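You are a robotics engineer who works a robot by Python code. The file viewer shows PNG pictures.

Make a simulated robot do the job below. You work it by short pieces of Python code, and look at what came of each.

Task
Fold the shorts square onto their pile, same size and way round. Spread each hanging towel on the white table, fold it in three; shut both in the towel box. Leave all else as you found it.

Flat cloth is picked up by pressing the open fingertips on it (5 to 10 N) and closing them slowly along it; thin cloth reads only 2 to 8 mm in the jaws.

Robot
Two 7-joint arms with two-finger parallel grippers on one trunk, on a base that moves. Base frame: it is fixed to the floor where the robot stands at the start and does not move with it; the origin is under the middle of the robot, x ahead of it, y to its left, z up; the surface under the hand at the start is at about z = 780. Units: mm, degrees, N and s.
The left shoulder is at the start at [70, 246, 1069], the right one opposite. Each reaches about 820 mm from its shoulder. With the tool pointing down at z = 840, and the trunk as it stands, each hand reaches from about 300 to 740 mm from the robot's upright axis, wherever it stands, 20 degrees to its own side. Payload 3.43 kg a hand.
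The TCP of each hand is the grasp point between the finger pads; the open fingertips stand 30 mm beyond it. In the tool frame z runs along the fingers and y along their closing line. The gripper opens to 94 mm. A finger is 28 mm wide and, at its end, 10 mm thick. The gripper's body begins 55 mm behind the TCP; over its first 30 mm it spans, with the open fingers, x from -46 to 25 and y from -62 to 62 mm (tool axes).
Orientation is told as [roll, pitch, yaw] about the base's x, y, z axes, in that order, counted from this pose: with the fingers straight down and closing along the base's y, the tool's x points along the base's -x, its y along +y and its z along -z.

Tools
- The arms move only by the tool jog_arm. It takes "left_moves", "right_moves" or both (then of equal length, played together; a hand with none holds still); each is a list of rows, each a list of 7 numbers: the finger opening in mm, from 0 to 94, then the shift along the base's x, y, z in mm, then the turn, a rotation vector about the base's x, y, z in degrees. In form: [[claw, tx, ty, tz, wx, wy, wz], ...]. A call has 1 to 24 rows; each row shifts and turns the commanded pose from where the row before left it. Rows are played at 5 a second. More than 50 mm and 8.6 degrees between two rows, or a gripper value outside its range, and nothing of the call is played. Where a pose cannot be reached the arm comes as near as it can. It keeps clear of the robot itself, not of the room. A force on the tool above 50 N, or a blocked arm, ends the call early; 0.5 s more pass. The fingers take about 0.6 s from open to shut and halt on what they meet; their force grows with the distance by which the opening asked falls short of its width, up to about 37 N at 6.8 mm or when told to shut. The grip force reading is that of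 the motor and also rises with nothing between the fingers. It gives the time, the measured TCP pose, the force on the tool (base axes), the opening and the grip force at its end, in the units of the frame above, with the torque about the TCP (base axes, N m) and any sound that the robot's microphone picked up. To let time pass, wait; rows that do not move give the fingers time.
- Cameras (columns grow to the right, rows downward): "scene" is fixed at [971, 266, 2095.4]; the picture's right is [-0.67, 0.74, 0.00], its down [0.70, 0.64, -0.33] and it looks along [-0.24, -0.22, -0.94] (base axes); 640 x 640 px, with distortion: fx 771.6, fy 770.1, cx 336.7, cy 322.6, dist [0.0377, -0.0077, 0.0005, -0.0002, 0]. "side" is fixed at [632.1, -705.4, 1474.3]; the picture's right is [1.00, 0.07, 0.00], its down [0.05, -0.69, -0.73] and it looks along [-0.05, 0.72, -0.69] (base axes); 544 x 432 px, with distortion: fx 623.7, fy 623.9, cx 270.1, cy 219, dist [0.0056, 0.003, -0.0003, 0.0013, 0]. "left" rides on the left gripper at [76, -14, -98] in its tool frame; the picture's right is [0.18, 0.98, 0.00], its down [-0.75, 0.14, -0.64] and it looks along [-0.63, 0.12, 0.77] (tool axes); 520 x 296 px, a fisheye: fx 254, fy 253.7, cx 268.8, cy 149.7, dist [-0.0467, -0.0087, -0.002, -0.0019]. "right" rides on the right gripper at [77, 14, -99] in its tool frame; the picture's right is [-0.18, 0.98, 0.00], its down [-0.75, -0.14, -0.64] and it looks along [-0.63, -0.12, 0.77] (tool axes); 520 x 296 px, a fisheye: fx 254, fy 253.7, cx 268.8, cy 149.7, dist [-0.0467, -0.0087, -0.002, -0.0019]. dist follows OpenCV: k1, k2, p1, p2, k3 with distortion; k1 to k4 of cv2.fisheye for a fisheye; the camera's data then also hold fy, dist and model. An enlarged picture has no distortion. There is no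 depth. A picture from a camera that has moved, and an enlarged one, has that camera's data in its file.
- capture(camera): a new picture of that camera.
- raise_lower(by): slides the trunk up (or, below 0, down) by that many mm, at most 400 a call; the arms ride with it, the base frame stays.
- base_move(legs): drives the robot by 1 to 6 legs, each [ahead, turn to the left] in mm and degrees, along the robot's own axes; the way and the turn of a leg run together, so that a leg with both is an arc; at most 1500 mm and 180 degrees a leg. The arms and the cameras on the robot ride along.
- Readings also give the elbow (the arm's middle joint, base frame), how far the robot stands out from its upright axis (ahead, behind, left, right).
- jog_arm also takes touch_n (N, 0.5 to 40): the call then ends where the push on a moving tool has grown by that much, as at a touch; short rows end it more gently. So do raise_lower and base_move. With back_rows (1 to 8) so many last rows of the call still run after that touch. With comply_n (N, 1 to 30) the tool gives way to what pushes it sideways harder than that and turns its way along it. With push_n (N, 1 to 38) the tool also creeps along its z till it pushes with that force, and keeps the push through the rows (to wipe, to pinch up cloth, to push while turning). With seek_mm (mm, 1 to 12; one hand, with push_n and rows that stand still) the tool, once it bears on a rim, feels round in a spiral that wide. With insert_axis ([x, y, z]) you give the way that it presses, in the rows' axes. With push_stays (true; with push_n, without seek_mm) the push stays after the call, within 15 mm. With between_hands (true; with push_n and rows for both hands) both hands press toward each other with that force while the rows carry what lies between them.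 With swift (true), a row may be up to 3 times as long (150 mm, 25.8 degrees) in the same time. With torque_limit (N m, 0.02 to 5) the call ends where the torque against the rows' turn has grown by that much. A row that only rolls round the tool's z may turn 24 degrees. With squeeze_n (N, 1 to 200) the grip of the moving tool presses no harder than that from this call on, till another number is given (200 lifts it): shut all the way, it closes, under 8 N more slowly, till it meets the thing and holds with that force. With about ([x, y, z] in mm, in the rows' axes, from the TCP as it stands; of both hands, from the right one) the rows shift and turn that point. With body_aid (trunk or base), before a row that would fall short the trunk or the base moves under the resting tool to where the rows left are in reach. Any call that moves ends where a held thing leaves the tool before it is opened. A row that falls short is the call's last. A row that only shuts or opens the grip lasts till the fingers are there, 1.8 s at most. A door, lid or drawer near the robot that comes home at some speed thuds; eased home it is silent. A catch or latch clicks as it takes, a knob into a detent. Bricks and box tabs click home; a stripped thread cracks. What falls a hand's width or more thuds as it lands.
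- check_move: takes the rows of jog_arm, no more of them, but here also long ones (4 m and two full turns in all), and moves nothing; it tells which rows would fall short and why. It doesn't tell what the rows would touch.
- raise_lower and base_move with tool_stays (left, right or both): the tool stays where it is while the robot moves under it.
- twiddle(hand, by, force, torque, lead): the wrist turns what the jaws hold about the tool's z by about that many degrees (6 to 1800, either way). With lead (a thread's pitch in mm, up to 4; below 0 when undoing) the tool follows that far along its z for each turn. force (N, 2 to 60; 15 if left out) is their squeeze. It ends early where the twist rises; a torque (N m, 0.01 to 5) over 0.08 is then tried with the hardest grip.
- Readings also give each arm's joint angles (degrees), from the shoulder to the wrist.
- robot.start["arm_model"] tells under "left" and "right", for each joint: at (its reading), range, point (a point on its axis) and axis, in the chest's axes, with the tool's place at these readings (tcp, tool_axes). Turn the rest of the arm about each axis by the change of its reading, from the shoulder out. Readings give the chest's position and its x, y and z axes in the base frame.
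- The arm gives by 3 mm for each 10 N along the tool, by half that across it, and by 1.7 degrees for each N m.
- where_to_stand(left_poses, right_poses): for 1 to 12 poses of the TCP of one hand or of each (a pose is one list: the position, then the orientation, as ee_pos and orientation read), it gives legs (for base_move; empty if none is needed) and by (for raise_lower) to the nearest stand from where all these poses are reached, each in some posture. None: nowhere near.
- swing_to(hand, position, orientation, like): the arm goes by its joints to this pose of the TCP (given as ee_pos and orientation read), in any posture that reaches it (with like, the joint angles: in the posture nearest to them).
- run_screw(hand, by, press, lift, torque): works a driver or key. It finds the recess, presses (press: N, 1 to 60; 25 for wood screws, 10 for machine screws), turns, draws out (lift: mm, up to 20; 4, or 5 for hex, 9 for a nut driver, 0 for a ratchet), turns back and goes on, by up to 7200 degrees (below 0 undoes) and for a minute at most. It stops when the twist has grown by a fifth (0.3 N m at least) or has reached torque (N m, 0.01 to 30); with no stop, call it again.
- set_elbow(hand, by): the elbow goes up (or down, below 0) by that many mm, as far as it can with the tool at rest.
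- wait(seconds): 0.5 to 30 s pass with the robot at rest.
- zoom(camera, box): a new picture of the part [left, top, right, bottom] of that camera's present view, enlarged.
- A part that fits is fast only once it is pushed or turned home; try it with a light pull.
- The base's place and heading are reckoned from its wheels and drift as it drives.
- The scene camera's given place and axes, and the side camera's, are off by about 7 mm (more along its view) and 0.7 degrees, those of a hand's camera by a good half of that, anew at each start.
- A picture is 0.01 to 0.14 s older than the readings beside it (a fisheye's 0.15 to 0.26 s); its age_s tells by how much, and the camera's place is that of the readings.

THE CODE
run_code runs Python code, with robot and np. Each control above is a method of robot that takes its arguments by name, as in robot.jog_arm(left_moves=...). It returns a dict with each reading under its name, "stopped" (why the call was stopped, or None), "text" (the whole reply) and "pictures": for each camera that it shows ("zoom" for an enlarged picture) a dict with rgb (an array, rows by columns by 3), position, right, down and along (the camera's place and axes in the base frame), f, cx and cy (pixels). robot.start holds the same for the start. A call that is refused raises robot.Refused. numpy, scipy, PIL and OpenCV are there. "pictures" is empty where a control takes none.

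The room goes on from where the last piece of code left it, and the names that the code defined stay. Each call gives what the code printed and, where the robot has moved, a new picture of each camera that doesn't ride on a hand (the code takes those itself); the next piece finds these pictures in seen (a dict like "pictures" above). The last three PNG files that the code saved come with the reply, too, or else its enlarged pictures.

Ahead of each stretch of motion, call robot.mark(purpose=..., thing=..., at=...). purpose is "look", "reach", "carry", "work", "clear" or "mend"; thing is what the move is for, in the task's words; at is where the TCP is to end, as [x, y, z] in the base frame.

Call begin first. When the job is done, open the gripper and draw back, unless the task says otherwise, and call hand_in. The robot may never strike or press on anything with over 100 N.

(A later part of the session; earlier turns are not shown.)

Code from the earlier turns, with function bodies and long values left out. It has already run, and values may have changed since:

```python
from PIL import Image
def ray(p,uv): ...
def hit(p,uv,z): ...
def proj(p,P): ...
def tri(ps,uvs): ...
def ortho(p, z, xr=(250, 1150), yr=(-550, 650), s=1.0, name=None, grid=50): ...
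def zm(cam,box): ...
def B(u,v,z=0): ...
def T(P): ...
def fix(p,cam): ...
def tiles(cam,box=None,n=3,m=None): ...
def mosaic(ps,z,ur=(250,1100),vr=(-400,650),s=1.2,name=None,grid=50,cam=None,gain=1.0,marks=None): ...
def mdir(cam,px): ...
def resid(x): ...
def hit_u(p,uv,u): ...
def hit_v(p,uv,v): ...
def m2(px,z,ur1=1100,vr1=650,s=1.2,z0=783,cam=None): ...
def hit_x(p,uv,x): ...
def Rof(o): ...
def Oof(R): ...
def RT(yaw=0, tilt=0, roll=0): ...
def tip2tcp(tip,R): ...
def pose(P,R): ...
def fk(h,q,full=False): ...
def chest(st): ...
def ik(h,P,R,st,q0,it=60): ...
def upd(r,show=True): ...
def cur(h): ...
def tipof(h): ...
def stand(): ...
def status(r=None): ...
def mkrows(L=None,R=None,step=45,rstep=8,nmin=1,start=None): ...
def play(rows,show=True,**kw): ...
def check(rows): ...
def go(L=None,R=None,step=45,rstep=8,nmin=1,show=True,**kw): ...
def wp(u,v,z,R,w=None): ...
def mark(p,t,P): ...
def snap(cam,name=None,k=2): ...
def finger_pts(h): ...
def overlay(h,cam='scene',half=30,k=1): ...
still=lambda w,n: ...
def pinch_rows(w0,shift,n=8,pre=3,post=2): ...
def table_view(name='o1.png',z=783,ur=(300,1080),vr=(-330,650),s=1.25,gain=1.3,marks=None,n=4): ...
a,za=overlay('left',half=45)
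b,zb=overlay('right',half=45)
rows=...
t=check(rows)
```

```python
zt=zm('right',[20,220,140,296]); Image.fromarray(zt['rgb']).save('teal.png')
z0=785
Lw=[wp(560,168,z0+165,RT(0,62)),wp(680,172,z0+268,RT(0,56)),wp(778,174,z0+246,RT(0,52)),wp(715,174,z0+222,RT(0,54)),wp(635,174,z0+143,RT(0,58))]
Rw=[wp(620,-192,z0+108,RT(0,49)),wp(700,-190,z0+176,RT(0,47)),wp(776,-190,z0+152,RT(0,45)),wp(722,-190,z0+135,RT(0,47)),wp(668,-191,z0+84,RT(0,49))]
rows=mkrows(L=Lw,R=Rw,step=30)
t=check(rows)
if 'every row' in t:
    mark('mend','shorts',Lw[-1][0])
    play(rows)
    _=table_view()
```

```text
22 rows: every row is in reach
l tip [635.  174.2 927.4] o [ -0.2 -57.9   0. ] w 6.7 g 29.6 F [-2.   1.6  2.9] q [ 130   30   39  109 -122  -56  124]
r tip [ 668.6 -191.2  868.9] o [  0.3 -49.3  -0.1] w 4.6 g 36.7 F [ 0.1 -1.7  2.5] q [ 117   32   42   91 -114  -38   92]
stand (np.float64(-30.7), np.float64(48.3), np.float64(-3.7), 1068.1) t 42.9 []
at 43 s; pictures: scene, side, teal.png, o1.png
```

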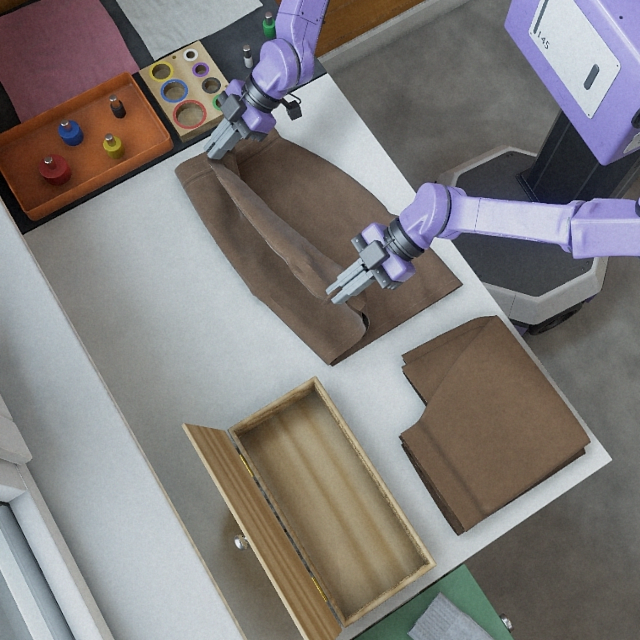

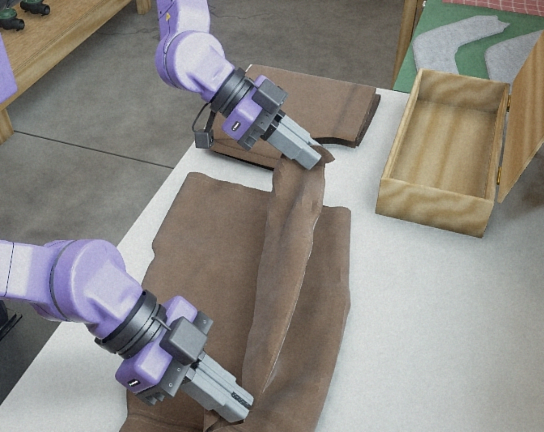

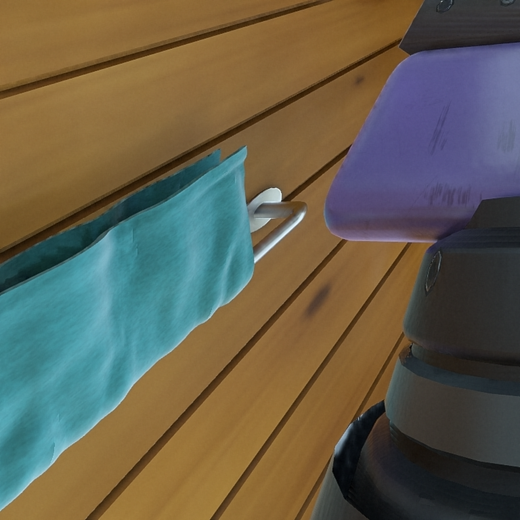

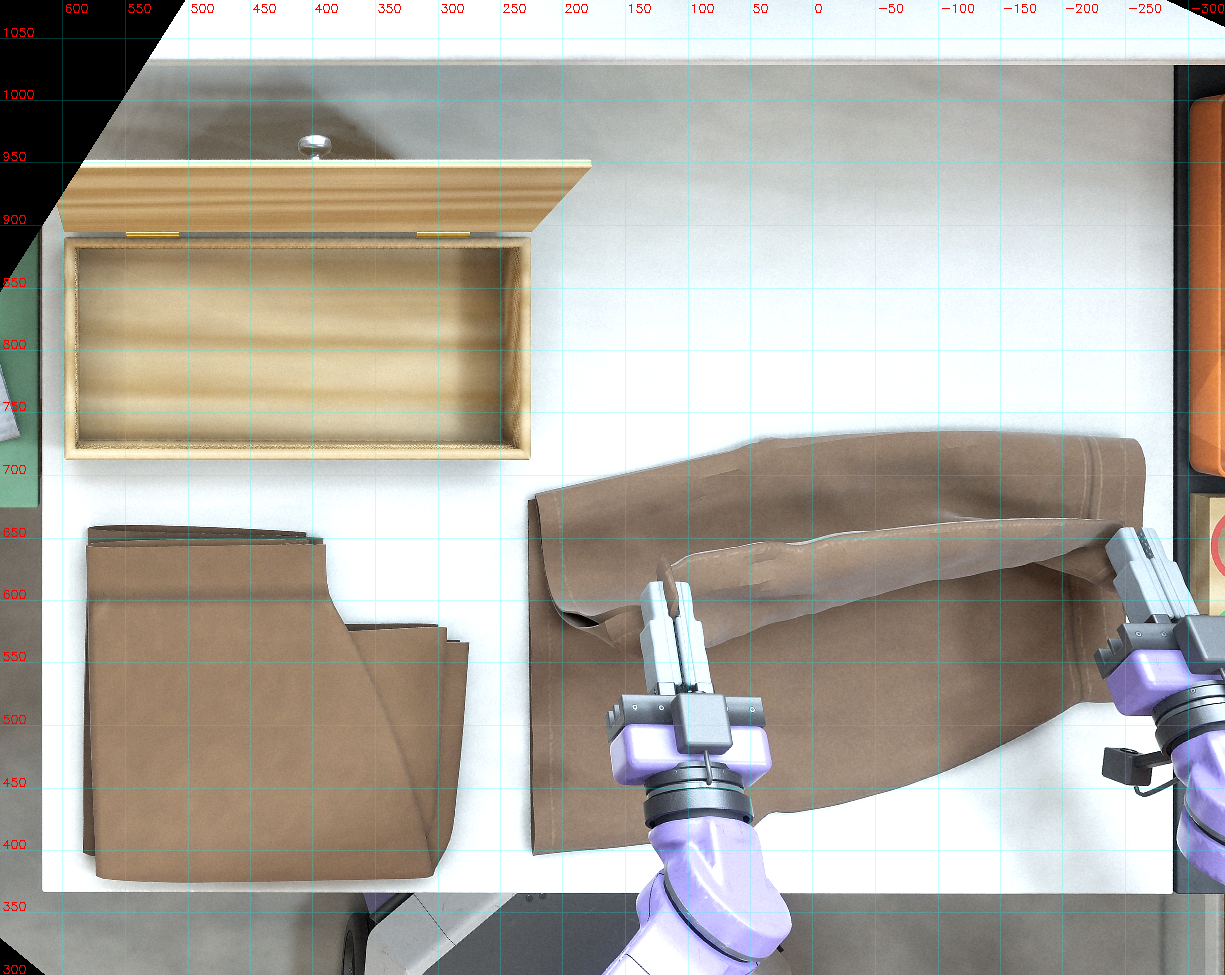

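```python
Lw=[wp(570,172,z0+84,RT(0,62)),wp(522,170,z0+56,RT(0,66))]
Rw=[wp(622,-192,z0+54,RT(0,50)),wp(592,-193,z0+36,RT(0,52))]
rows=mkrows(L=Lw,R=Rw,step=20)
t=check(rows)
def sidez(name,box=(100,150,400,432)):
    z=zm('side',box); Image.fromarray(z['rgb']).resize((z['rgb'].shape[1]*2,z['rgb'].shape[0]*2),Image.LANCZOS).save(name); return fix(z,'side')
if 'every row' in t:
    mark('work','shorts',Lw[-1][0])
    play(rows)
    _=table_view(ur=(330,800),vr=(-320,300),s=2)
    sidez('sd.png')
    pl=snap('left'); pr=snap('right')
    Image.fromarray(np.vstack([pl['rgb'],pr['rgb']])).resize((1040,1184),Image.LANCZOS).save('lr.png')
```

```text
8 rows: every row is in reach
l tip [521.9 170.1 841.3] o [ -0.2 -66.    0.1] w 6.7 g 29.7 F [-2.1  1.6  3. ] q [ 117   32   36  130 -140  -90  158]
r tip [ 591.5 -192.7  821.3] o [  0.2 -51.8  -0.4] w 4.6 g 36.8 F [-0.2 -1.6  2.7] q [ 114   43   43  109 -137  -50  114]
stand (np.float64(-30.8), np.float64(48.2), np.float64(-3.7), 1068.1) t 45.1 []
at 45 s; pictures: scene, side, o1.png, sd.png, lr.png
```

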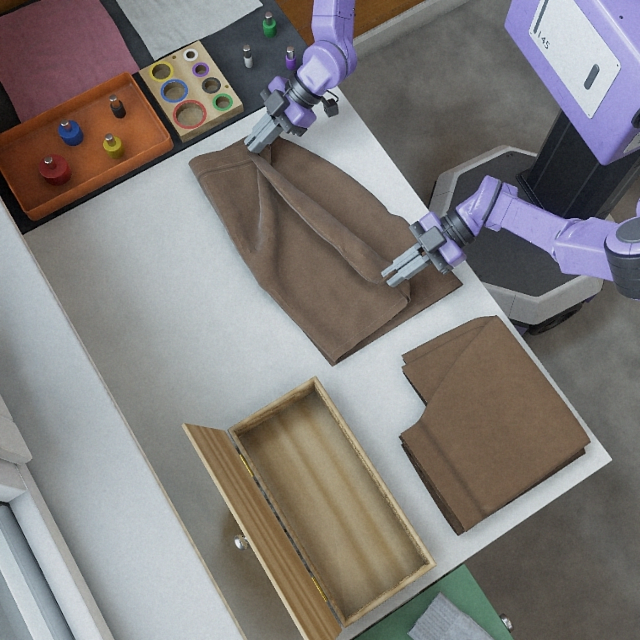

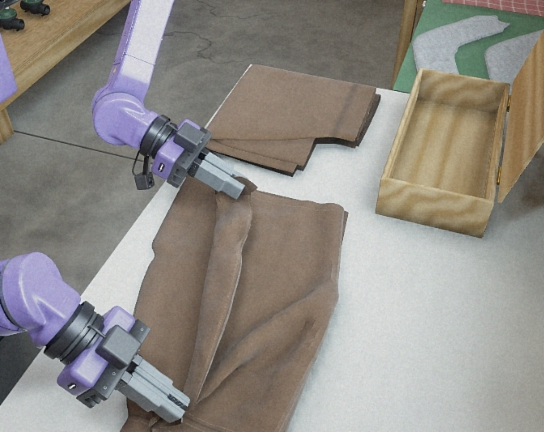

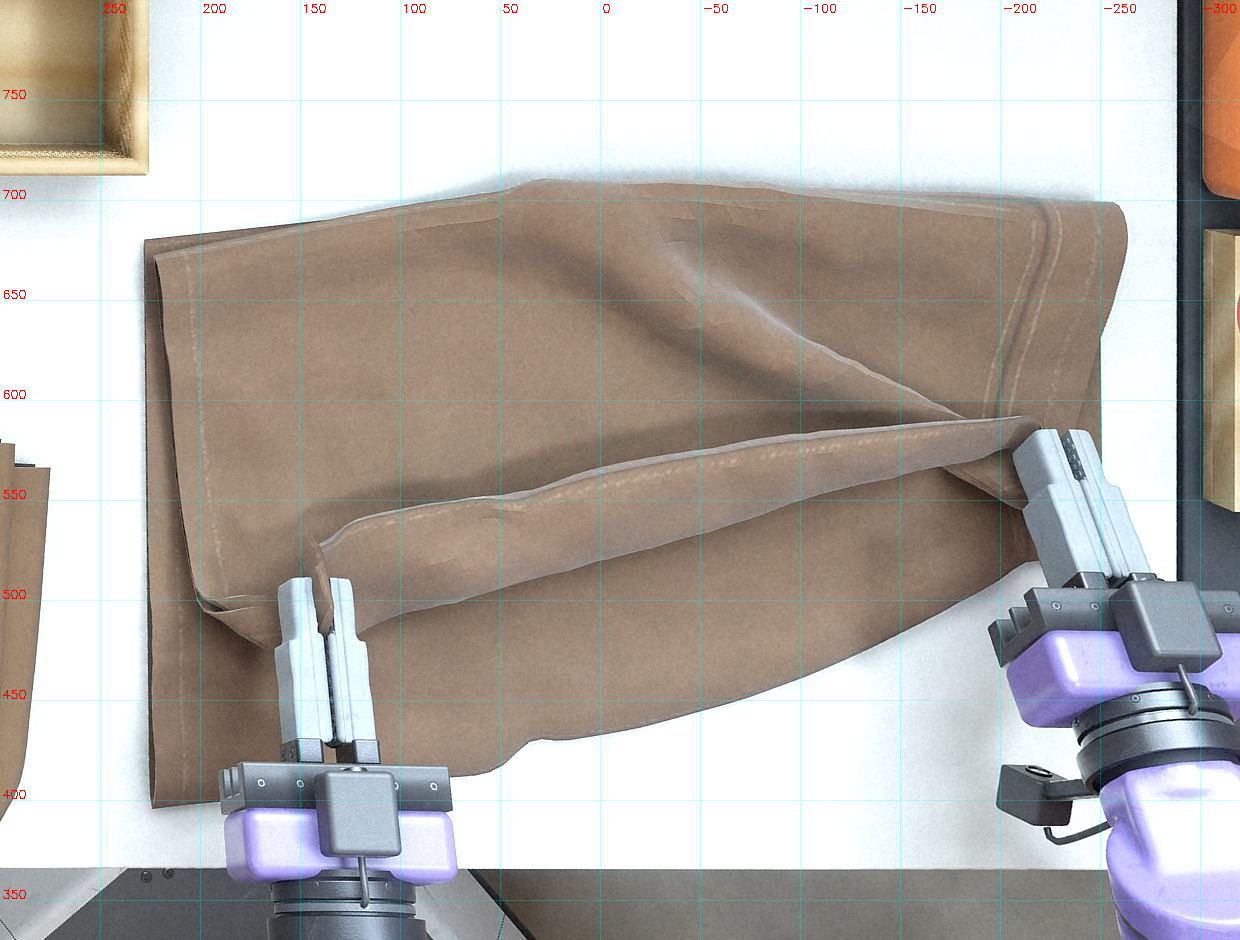

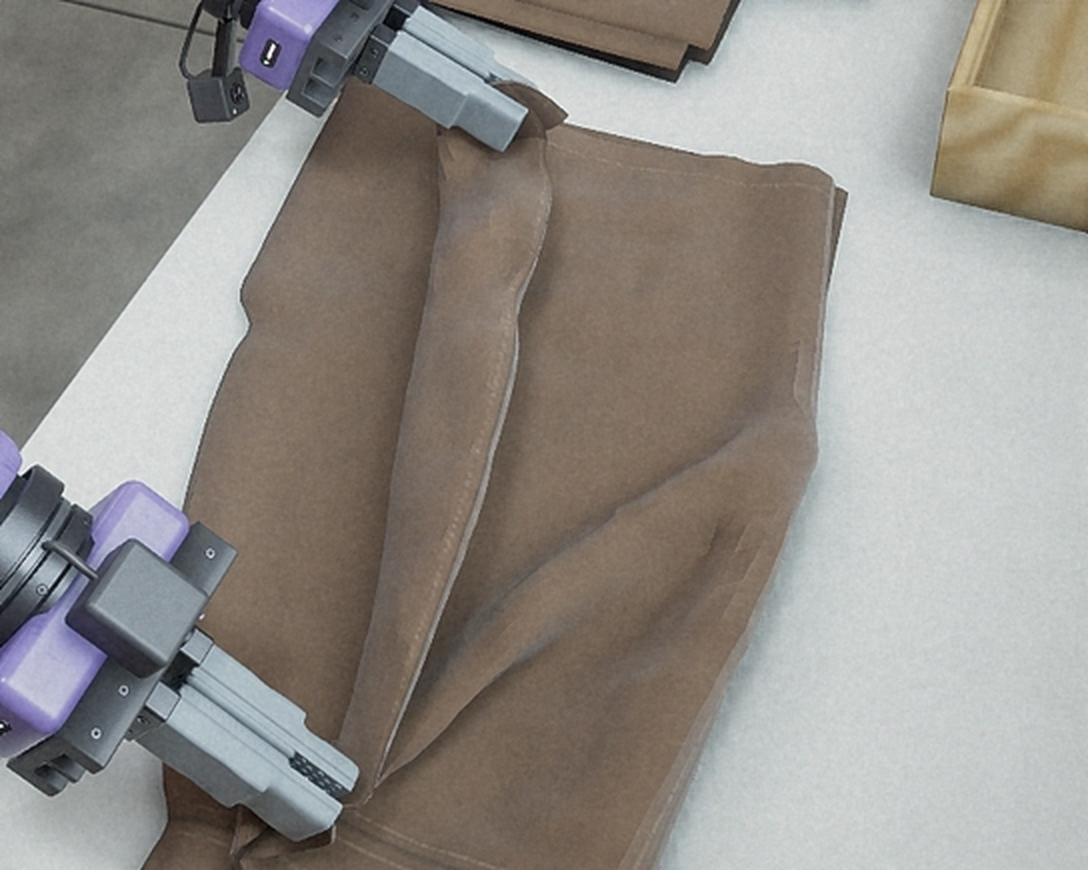

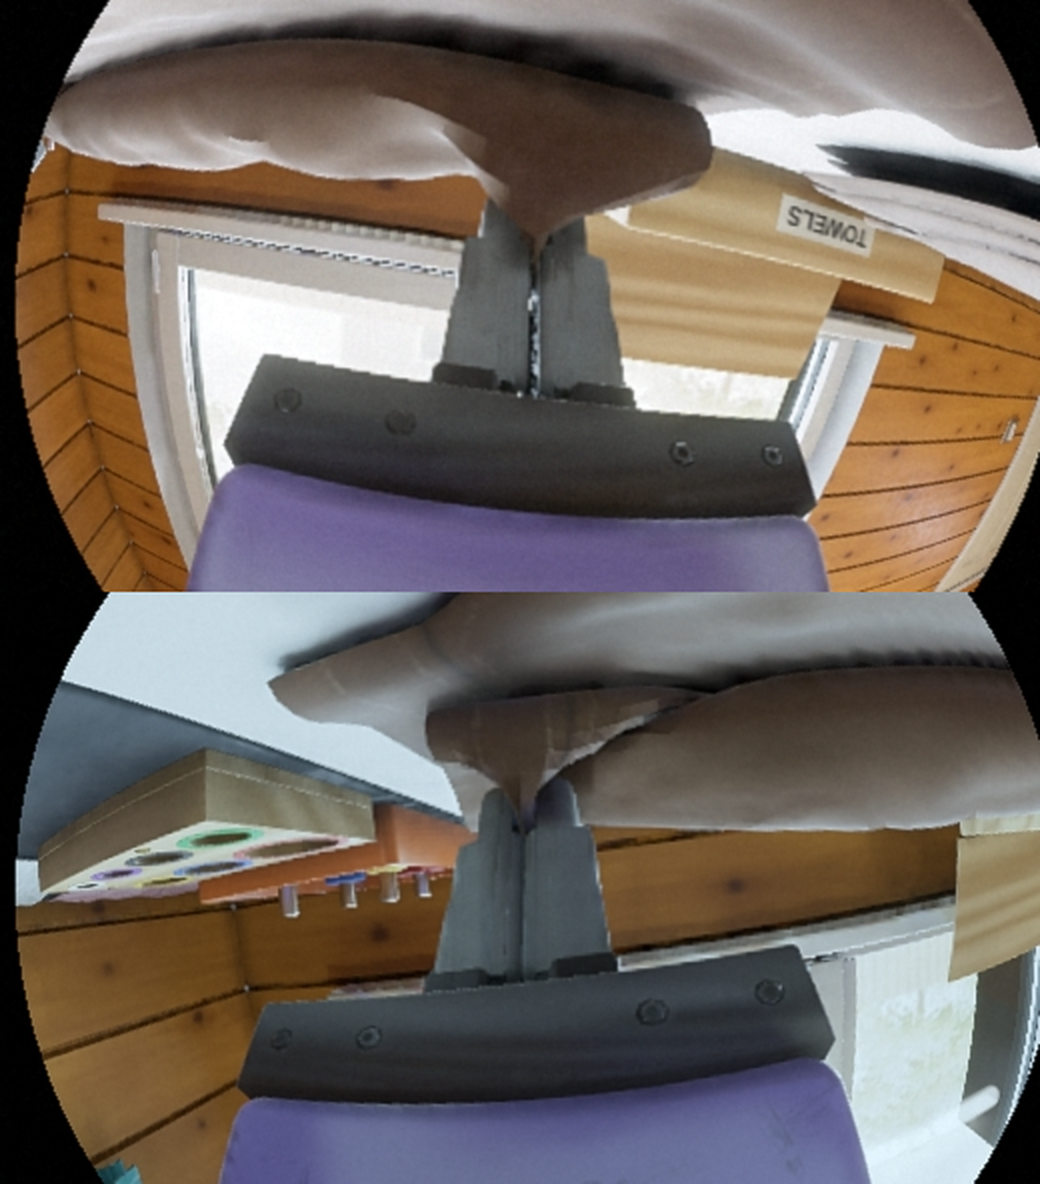

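```python
Lw=[wp(478,170,z0+26,RT(0,60),0),wp(476,172,z0+27,RT(0,60),30),wp(455,176,z0+45,RT(0,56),45),wp(450,170,z0+140,RT(0,35),60)]
Rw=[wp(578,-194,z0+19,RT(0,50),0),wp(576,-198,z0+20,RT(0,50),30),wp(548,-202,z0+42,RT(0,46),45),wp(500,-205,z0+130,RT(0,25),60)]
rows=mkrows(L=Lw,R=Rw,step=25,nmin=2)
t=check(rows)
if 'every row' in t:
    mark('work','shorts',Lw[0][0]); play({h:v[:3] for h,v in rows.items()},show=False)
    mark('clear','shorts',Lw[-1][0]); play({h:v[3:] for h,v in rows.items()})
    _=table_view(ur=(330,800),vr=(-320,300),s=2)
    sidez('sd.png')
```

```text
12 rows: every row is in reach
l tip [450.2 170.2 924.8] o [  0.3 -35.1  -0.1] w 59.9 g 0.0 F [-1.4  1.6  1.6] q [143  43  46 135 -83 -72 114]
r tip [ 500.  -205.7  915.4] o [ -0.1 -25.2   0.2] w 60.4 g 0.0 F [ 0.2 -1.6  0.7] q [142  46  38 115 -68 -61  71]
stand (np.float64(-30.9), np.float64(48.3), np.float64(-3.7), 1067.4) t 49.0 []
at 49 s; pictures: scene, side, o1.png, sd.png
```

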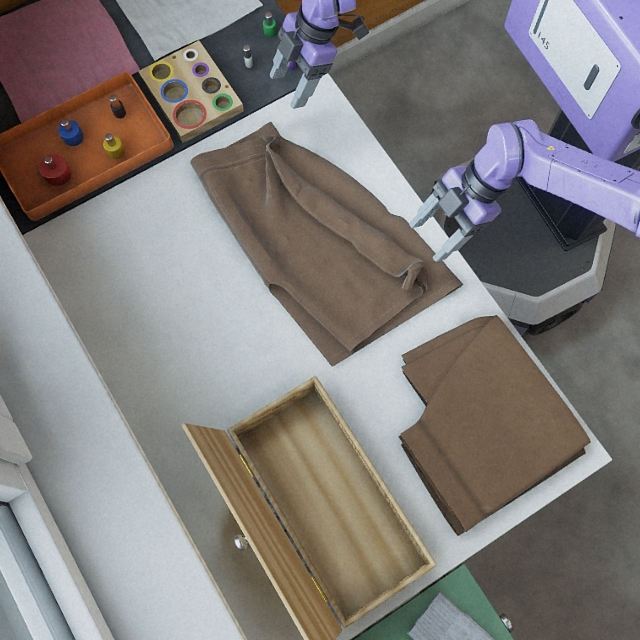

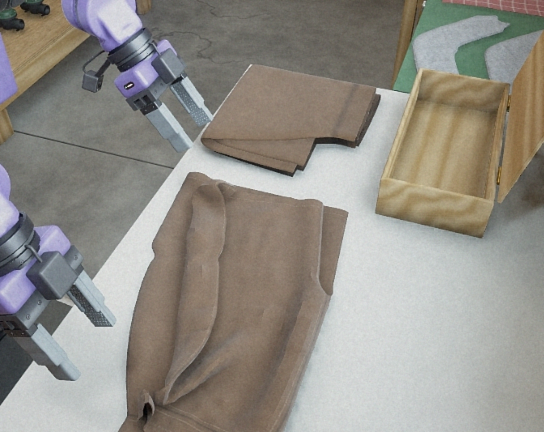

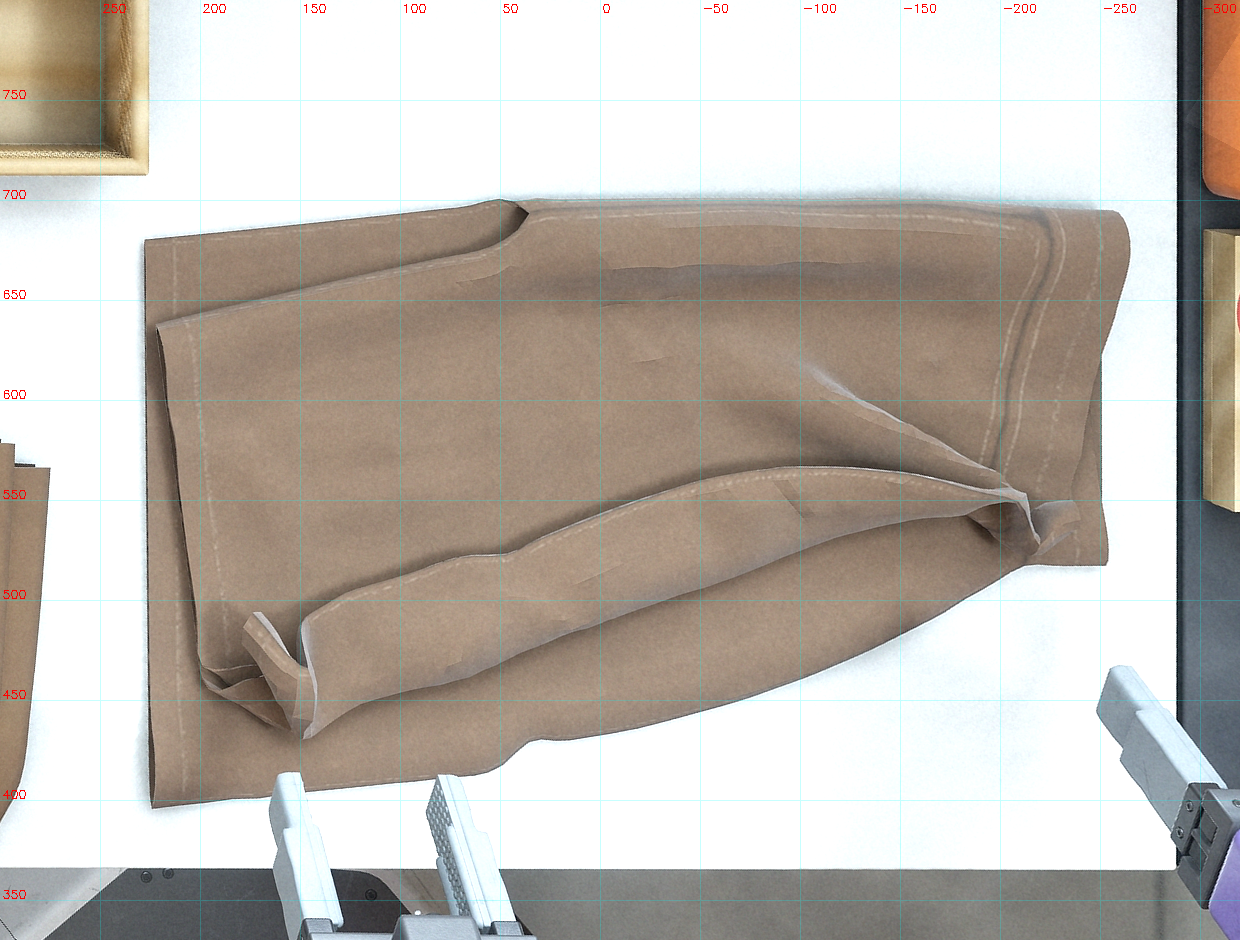

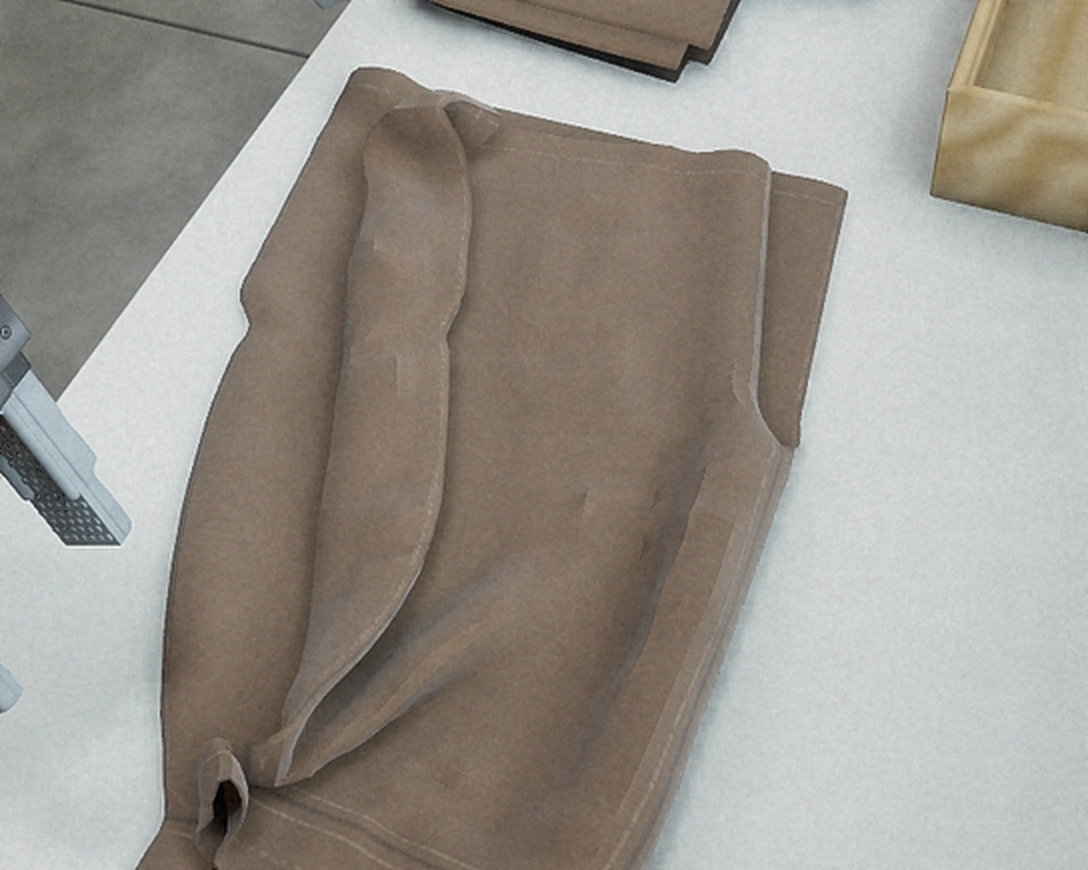

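```python
ts=tiles('side',box=[100,150,400,432],n=2)
tc=tiles('scene',box=[170,100,490,380],n=3)
a=mosaic(ts,790,ur=(380,730),vr=(-290,260),s=2.2,cam='side',gain=1.2,grid=50)
b=mosaic(tc,790,ur=(380,730),vr=(-290,260),s=2.2,cam='scene',gain=1.4,grid=50)
Image.fromarray(a).save('a1.png');Image.fromarray(b).save('a2.png')
pl=snap('left'); pr=snap('right')
Image.fromarray(np.vstack([pl['rgb'][::-1,::-1],pr['rgb'][::-1,::-1]])).resize((1040,1184),Image.LANCZOS).save('lr.png')
```

```text
at 49 s; pictures: a1.png, a2.png, lr.png
```

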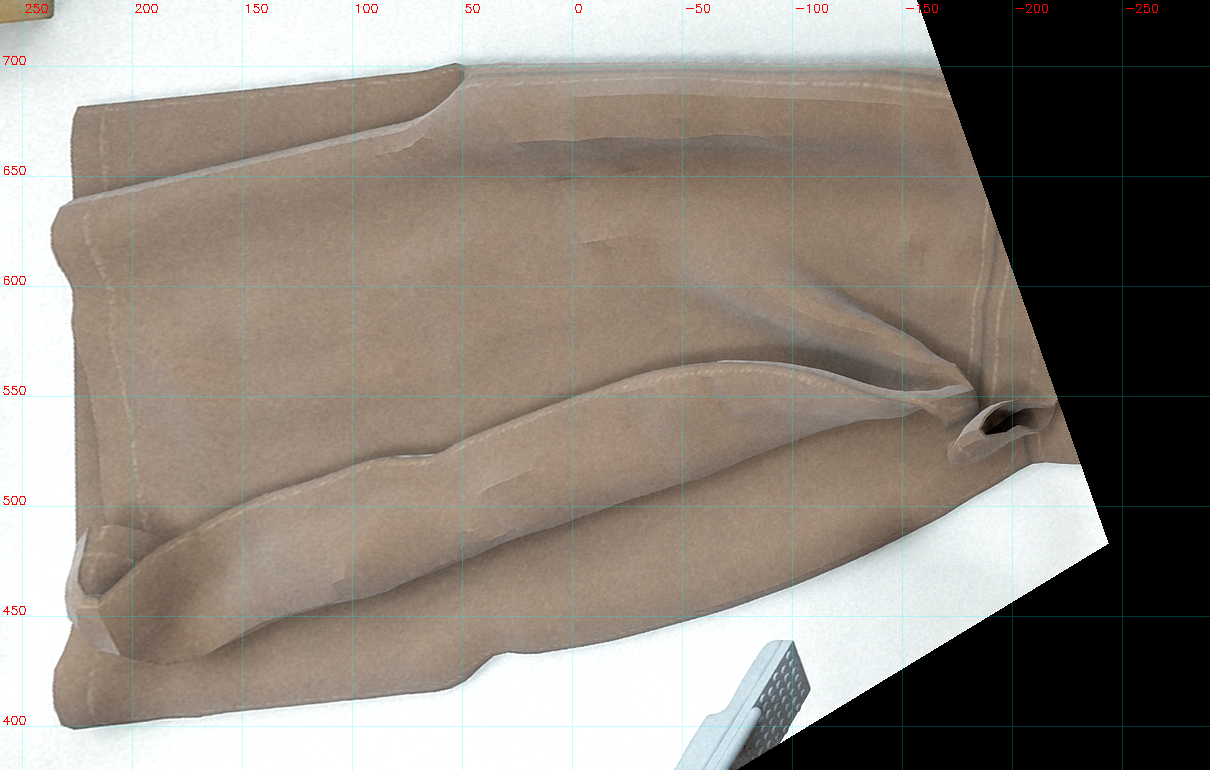

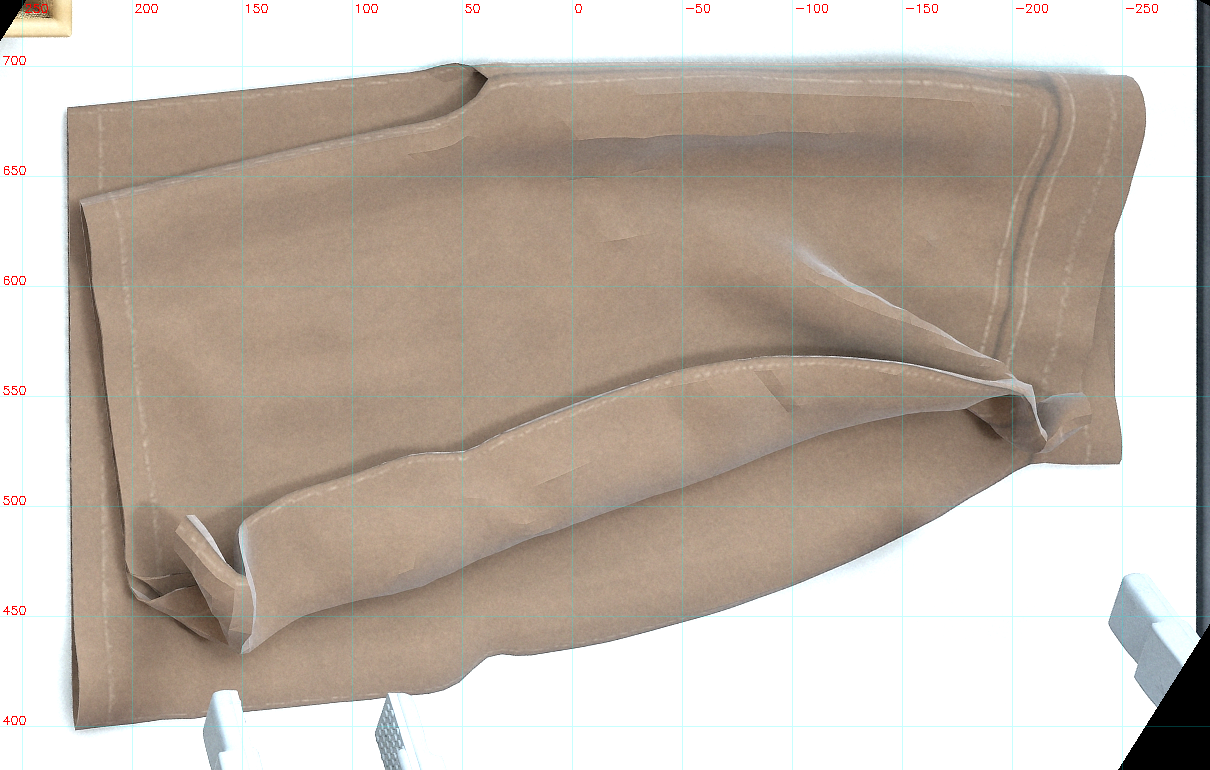

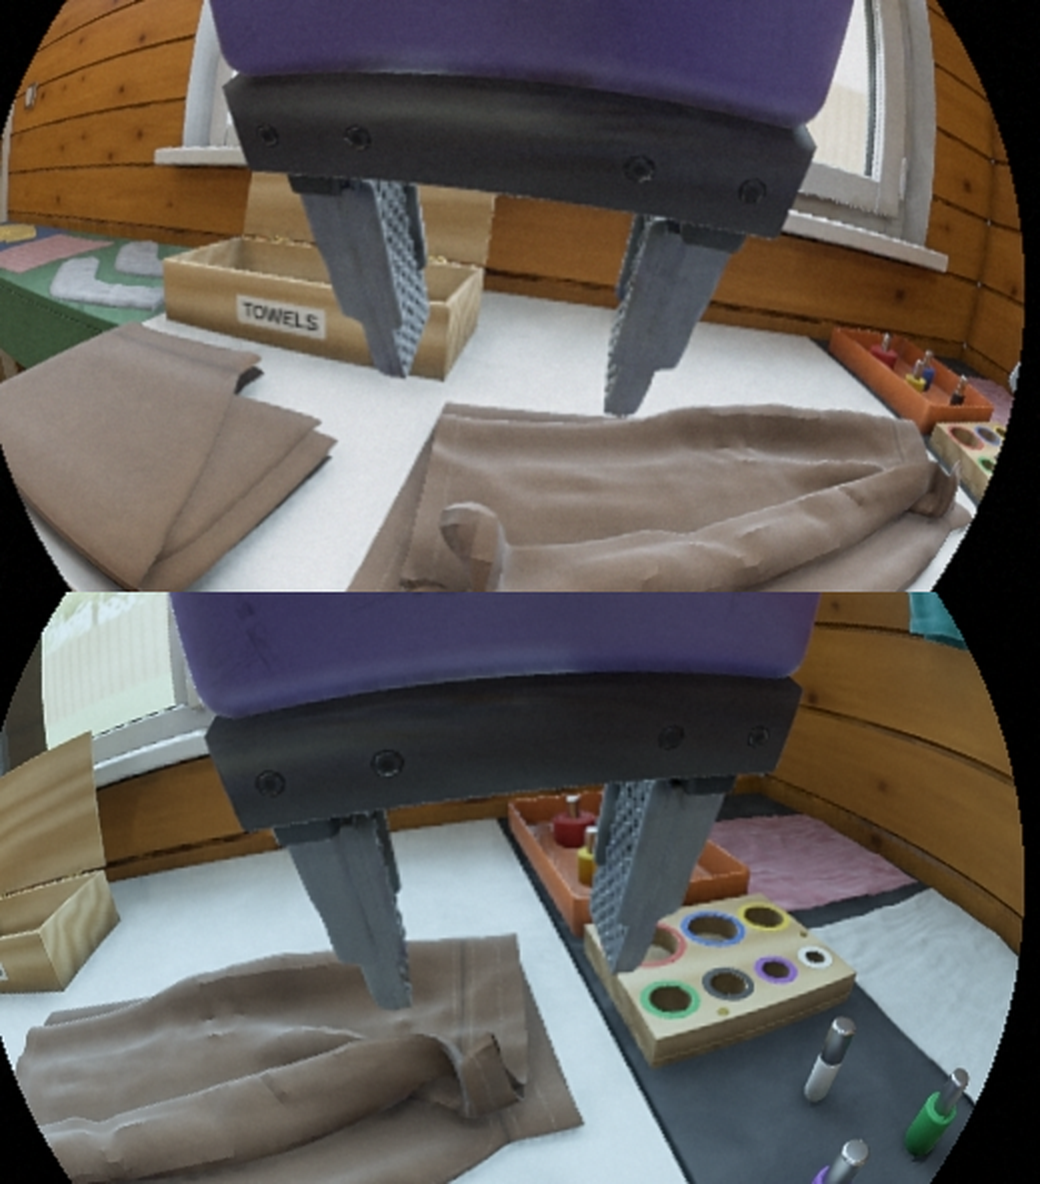

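```python
upd(robot.wait(seconds=4))
tc2=tiles('scene',box=[170,100,490,380],n=3)
b2=mosaic(tc2,790,ur=(380,730),vr=(-290,260),s=2.2,cam='scene',gain=1.4,grid=50)
Image.fromarray(b2).save('a2.png'); print(np.abs(b2.astype(int)-b).mean())
```

```text
l tip [450.2 170.2 924.6] o [  0.3 -35.2  -0.1] w 59.9 g 0.0 F [-1.8  1.5  1.6] q [143  43  46 135 -83 -72 114]
r tip [ 500.  -205.8  915.1] o [ -0.1 -25.2   0.2] w 60.4 g 0.1 F [ 0.2 -1.6  0.8] q [142  46  38 115 -68 -61  71]
stand (np.float64(-30.9), np.float64(48.2), np.float64(-3.7), 1067.4) t 53.0 []
2.3206461307287753
at 53 s; pictures: scene, side, a2.png
```

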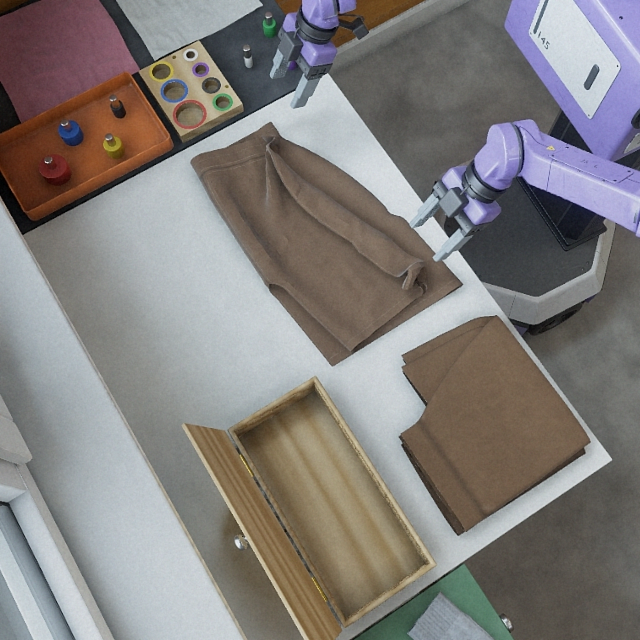

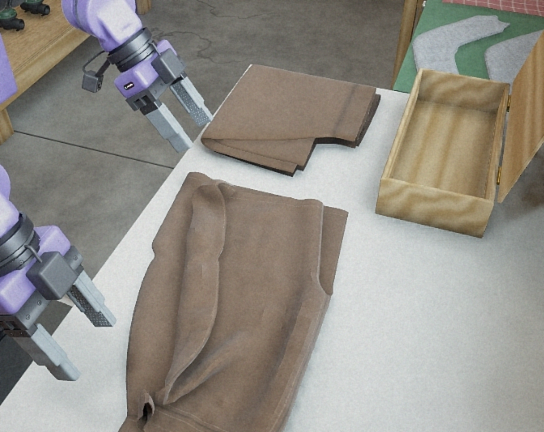

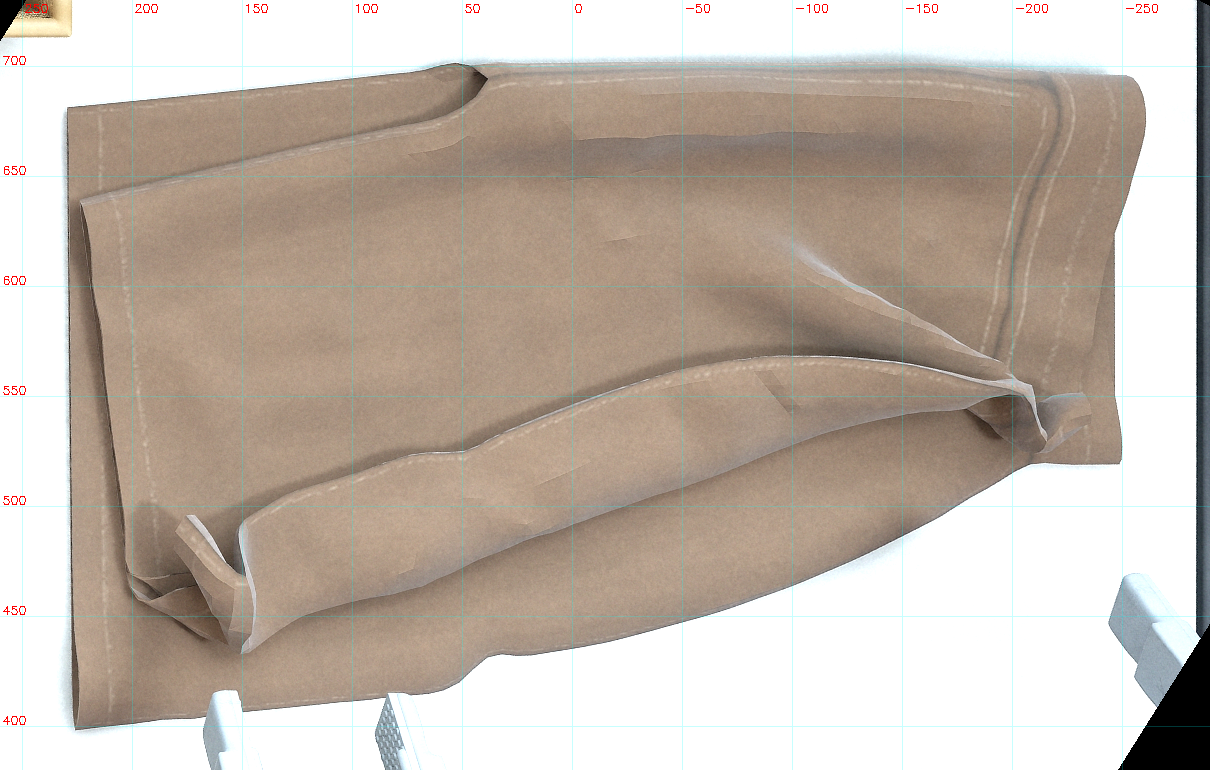

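```python
def big(cam,box,k=1,gain=1.2,flip=False):
    z=zm(cam,box); im=np.clip(z['rgb']*float(gain),0,255).astype(np.uint8)
    if flip: im=im[::-1,::-1]
    return np.array(Image.fromarray(im).resize((int(im.shape[1]*k),int(im.shape[0]*k)),Image.LANCZOS)),fix(z,cam)
def sheet(ims,name,cols=2):
    h=max(i.shape[0] for i in ims);w=max(i.shape[1] for i in ims);rws=-(-len(ims)//cols)
    o=np.zeros((h*rws,w*cols,3),np.uint8)
    for n,i in enumerate(ims): o[(n//cols)*h:(n//cols)*h+i.shape[0],(n%cols)*w:(n%cols)*w+i.shape[1]]=i
    Image.fromarray(o).save(name)
sheet([big('scene',[240,115,330,205],gain=1.5)[0],big('side',[115,340,230,432])[0],big('right',[240,10,370,90],flip=True,gain=1.5)[0],big('scene',[365,235,455,325],gain=1.5)[0]],'q.png')
```

```text
at 53 s; pictures: q.png
```

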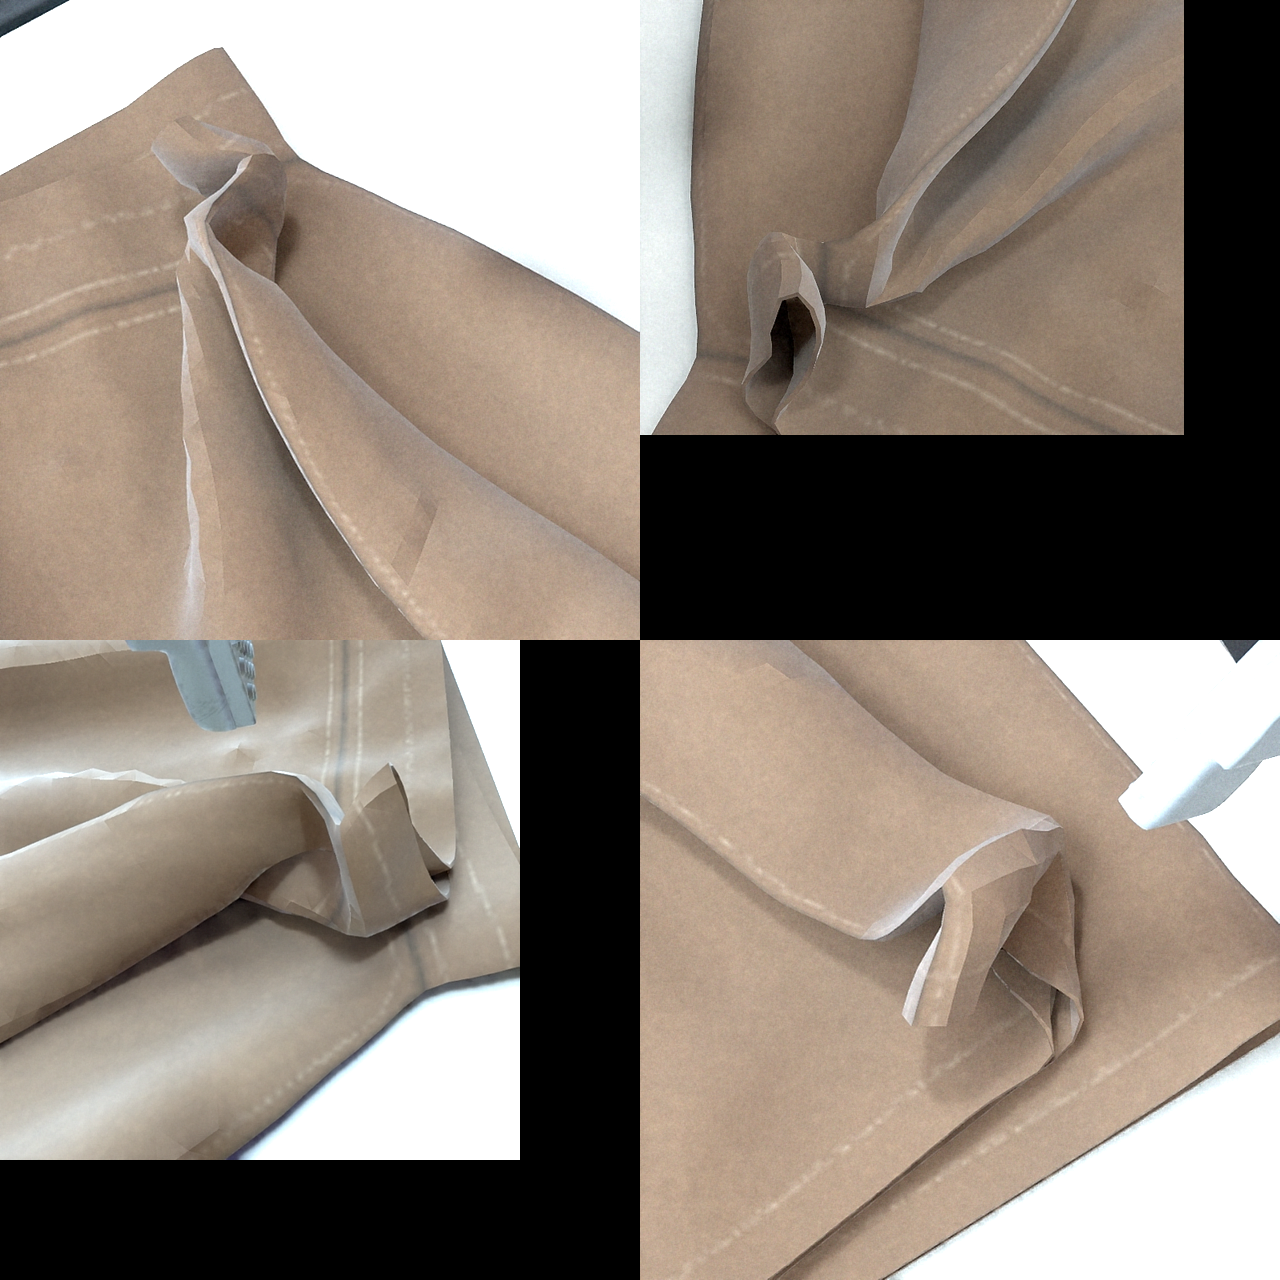

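```python
def show_set(items,name,cols=3):
    ims=[];ps=[]
    for cam,box,g in items:
        im,p=big(cam,box,gain=g); ims.append(im); ps.append(p)
    sheet(ims,name,cols); return ps
psL=show_set([('scene',[385,245,445,305],1.4),('side',[180,160,250,216],1.1),('left',[255,0,335,60],1.1)],'qL.png')
psR=show_set([('scene',[245,120,305,180],1.4),('side',[125,376,195,432],1.1),('right',[245,15,325,75],1.3)],'qR.png')
print([p['rgb'].shape for p in psL+psR])
a,za=overlay('left',half=45);b,zb=overlay('right',half=45)
Image.fromarray(np.hstack([a,b])).save('m4.png')
```

```text
[(640, 640, 3), (435, 544, 3), (520, 520, 3), (640, 640, 3), (435, 544, 3), (520, 520, 3)]
at 53 s; pictures: qL.png, qR.png, m4.png
```

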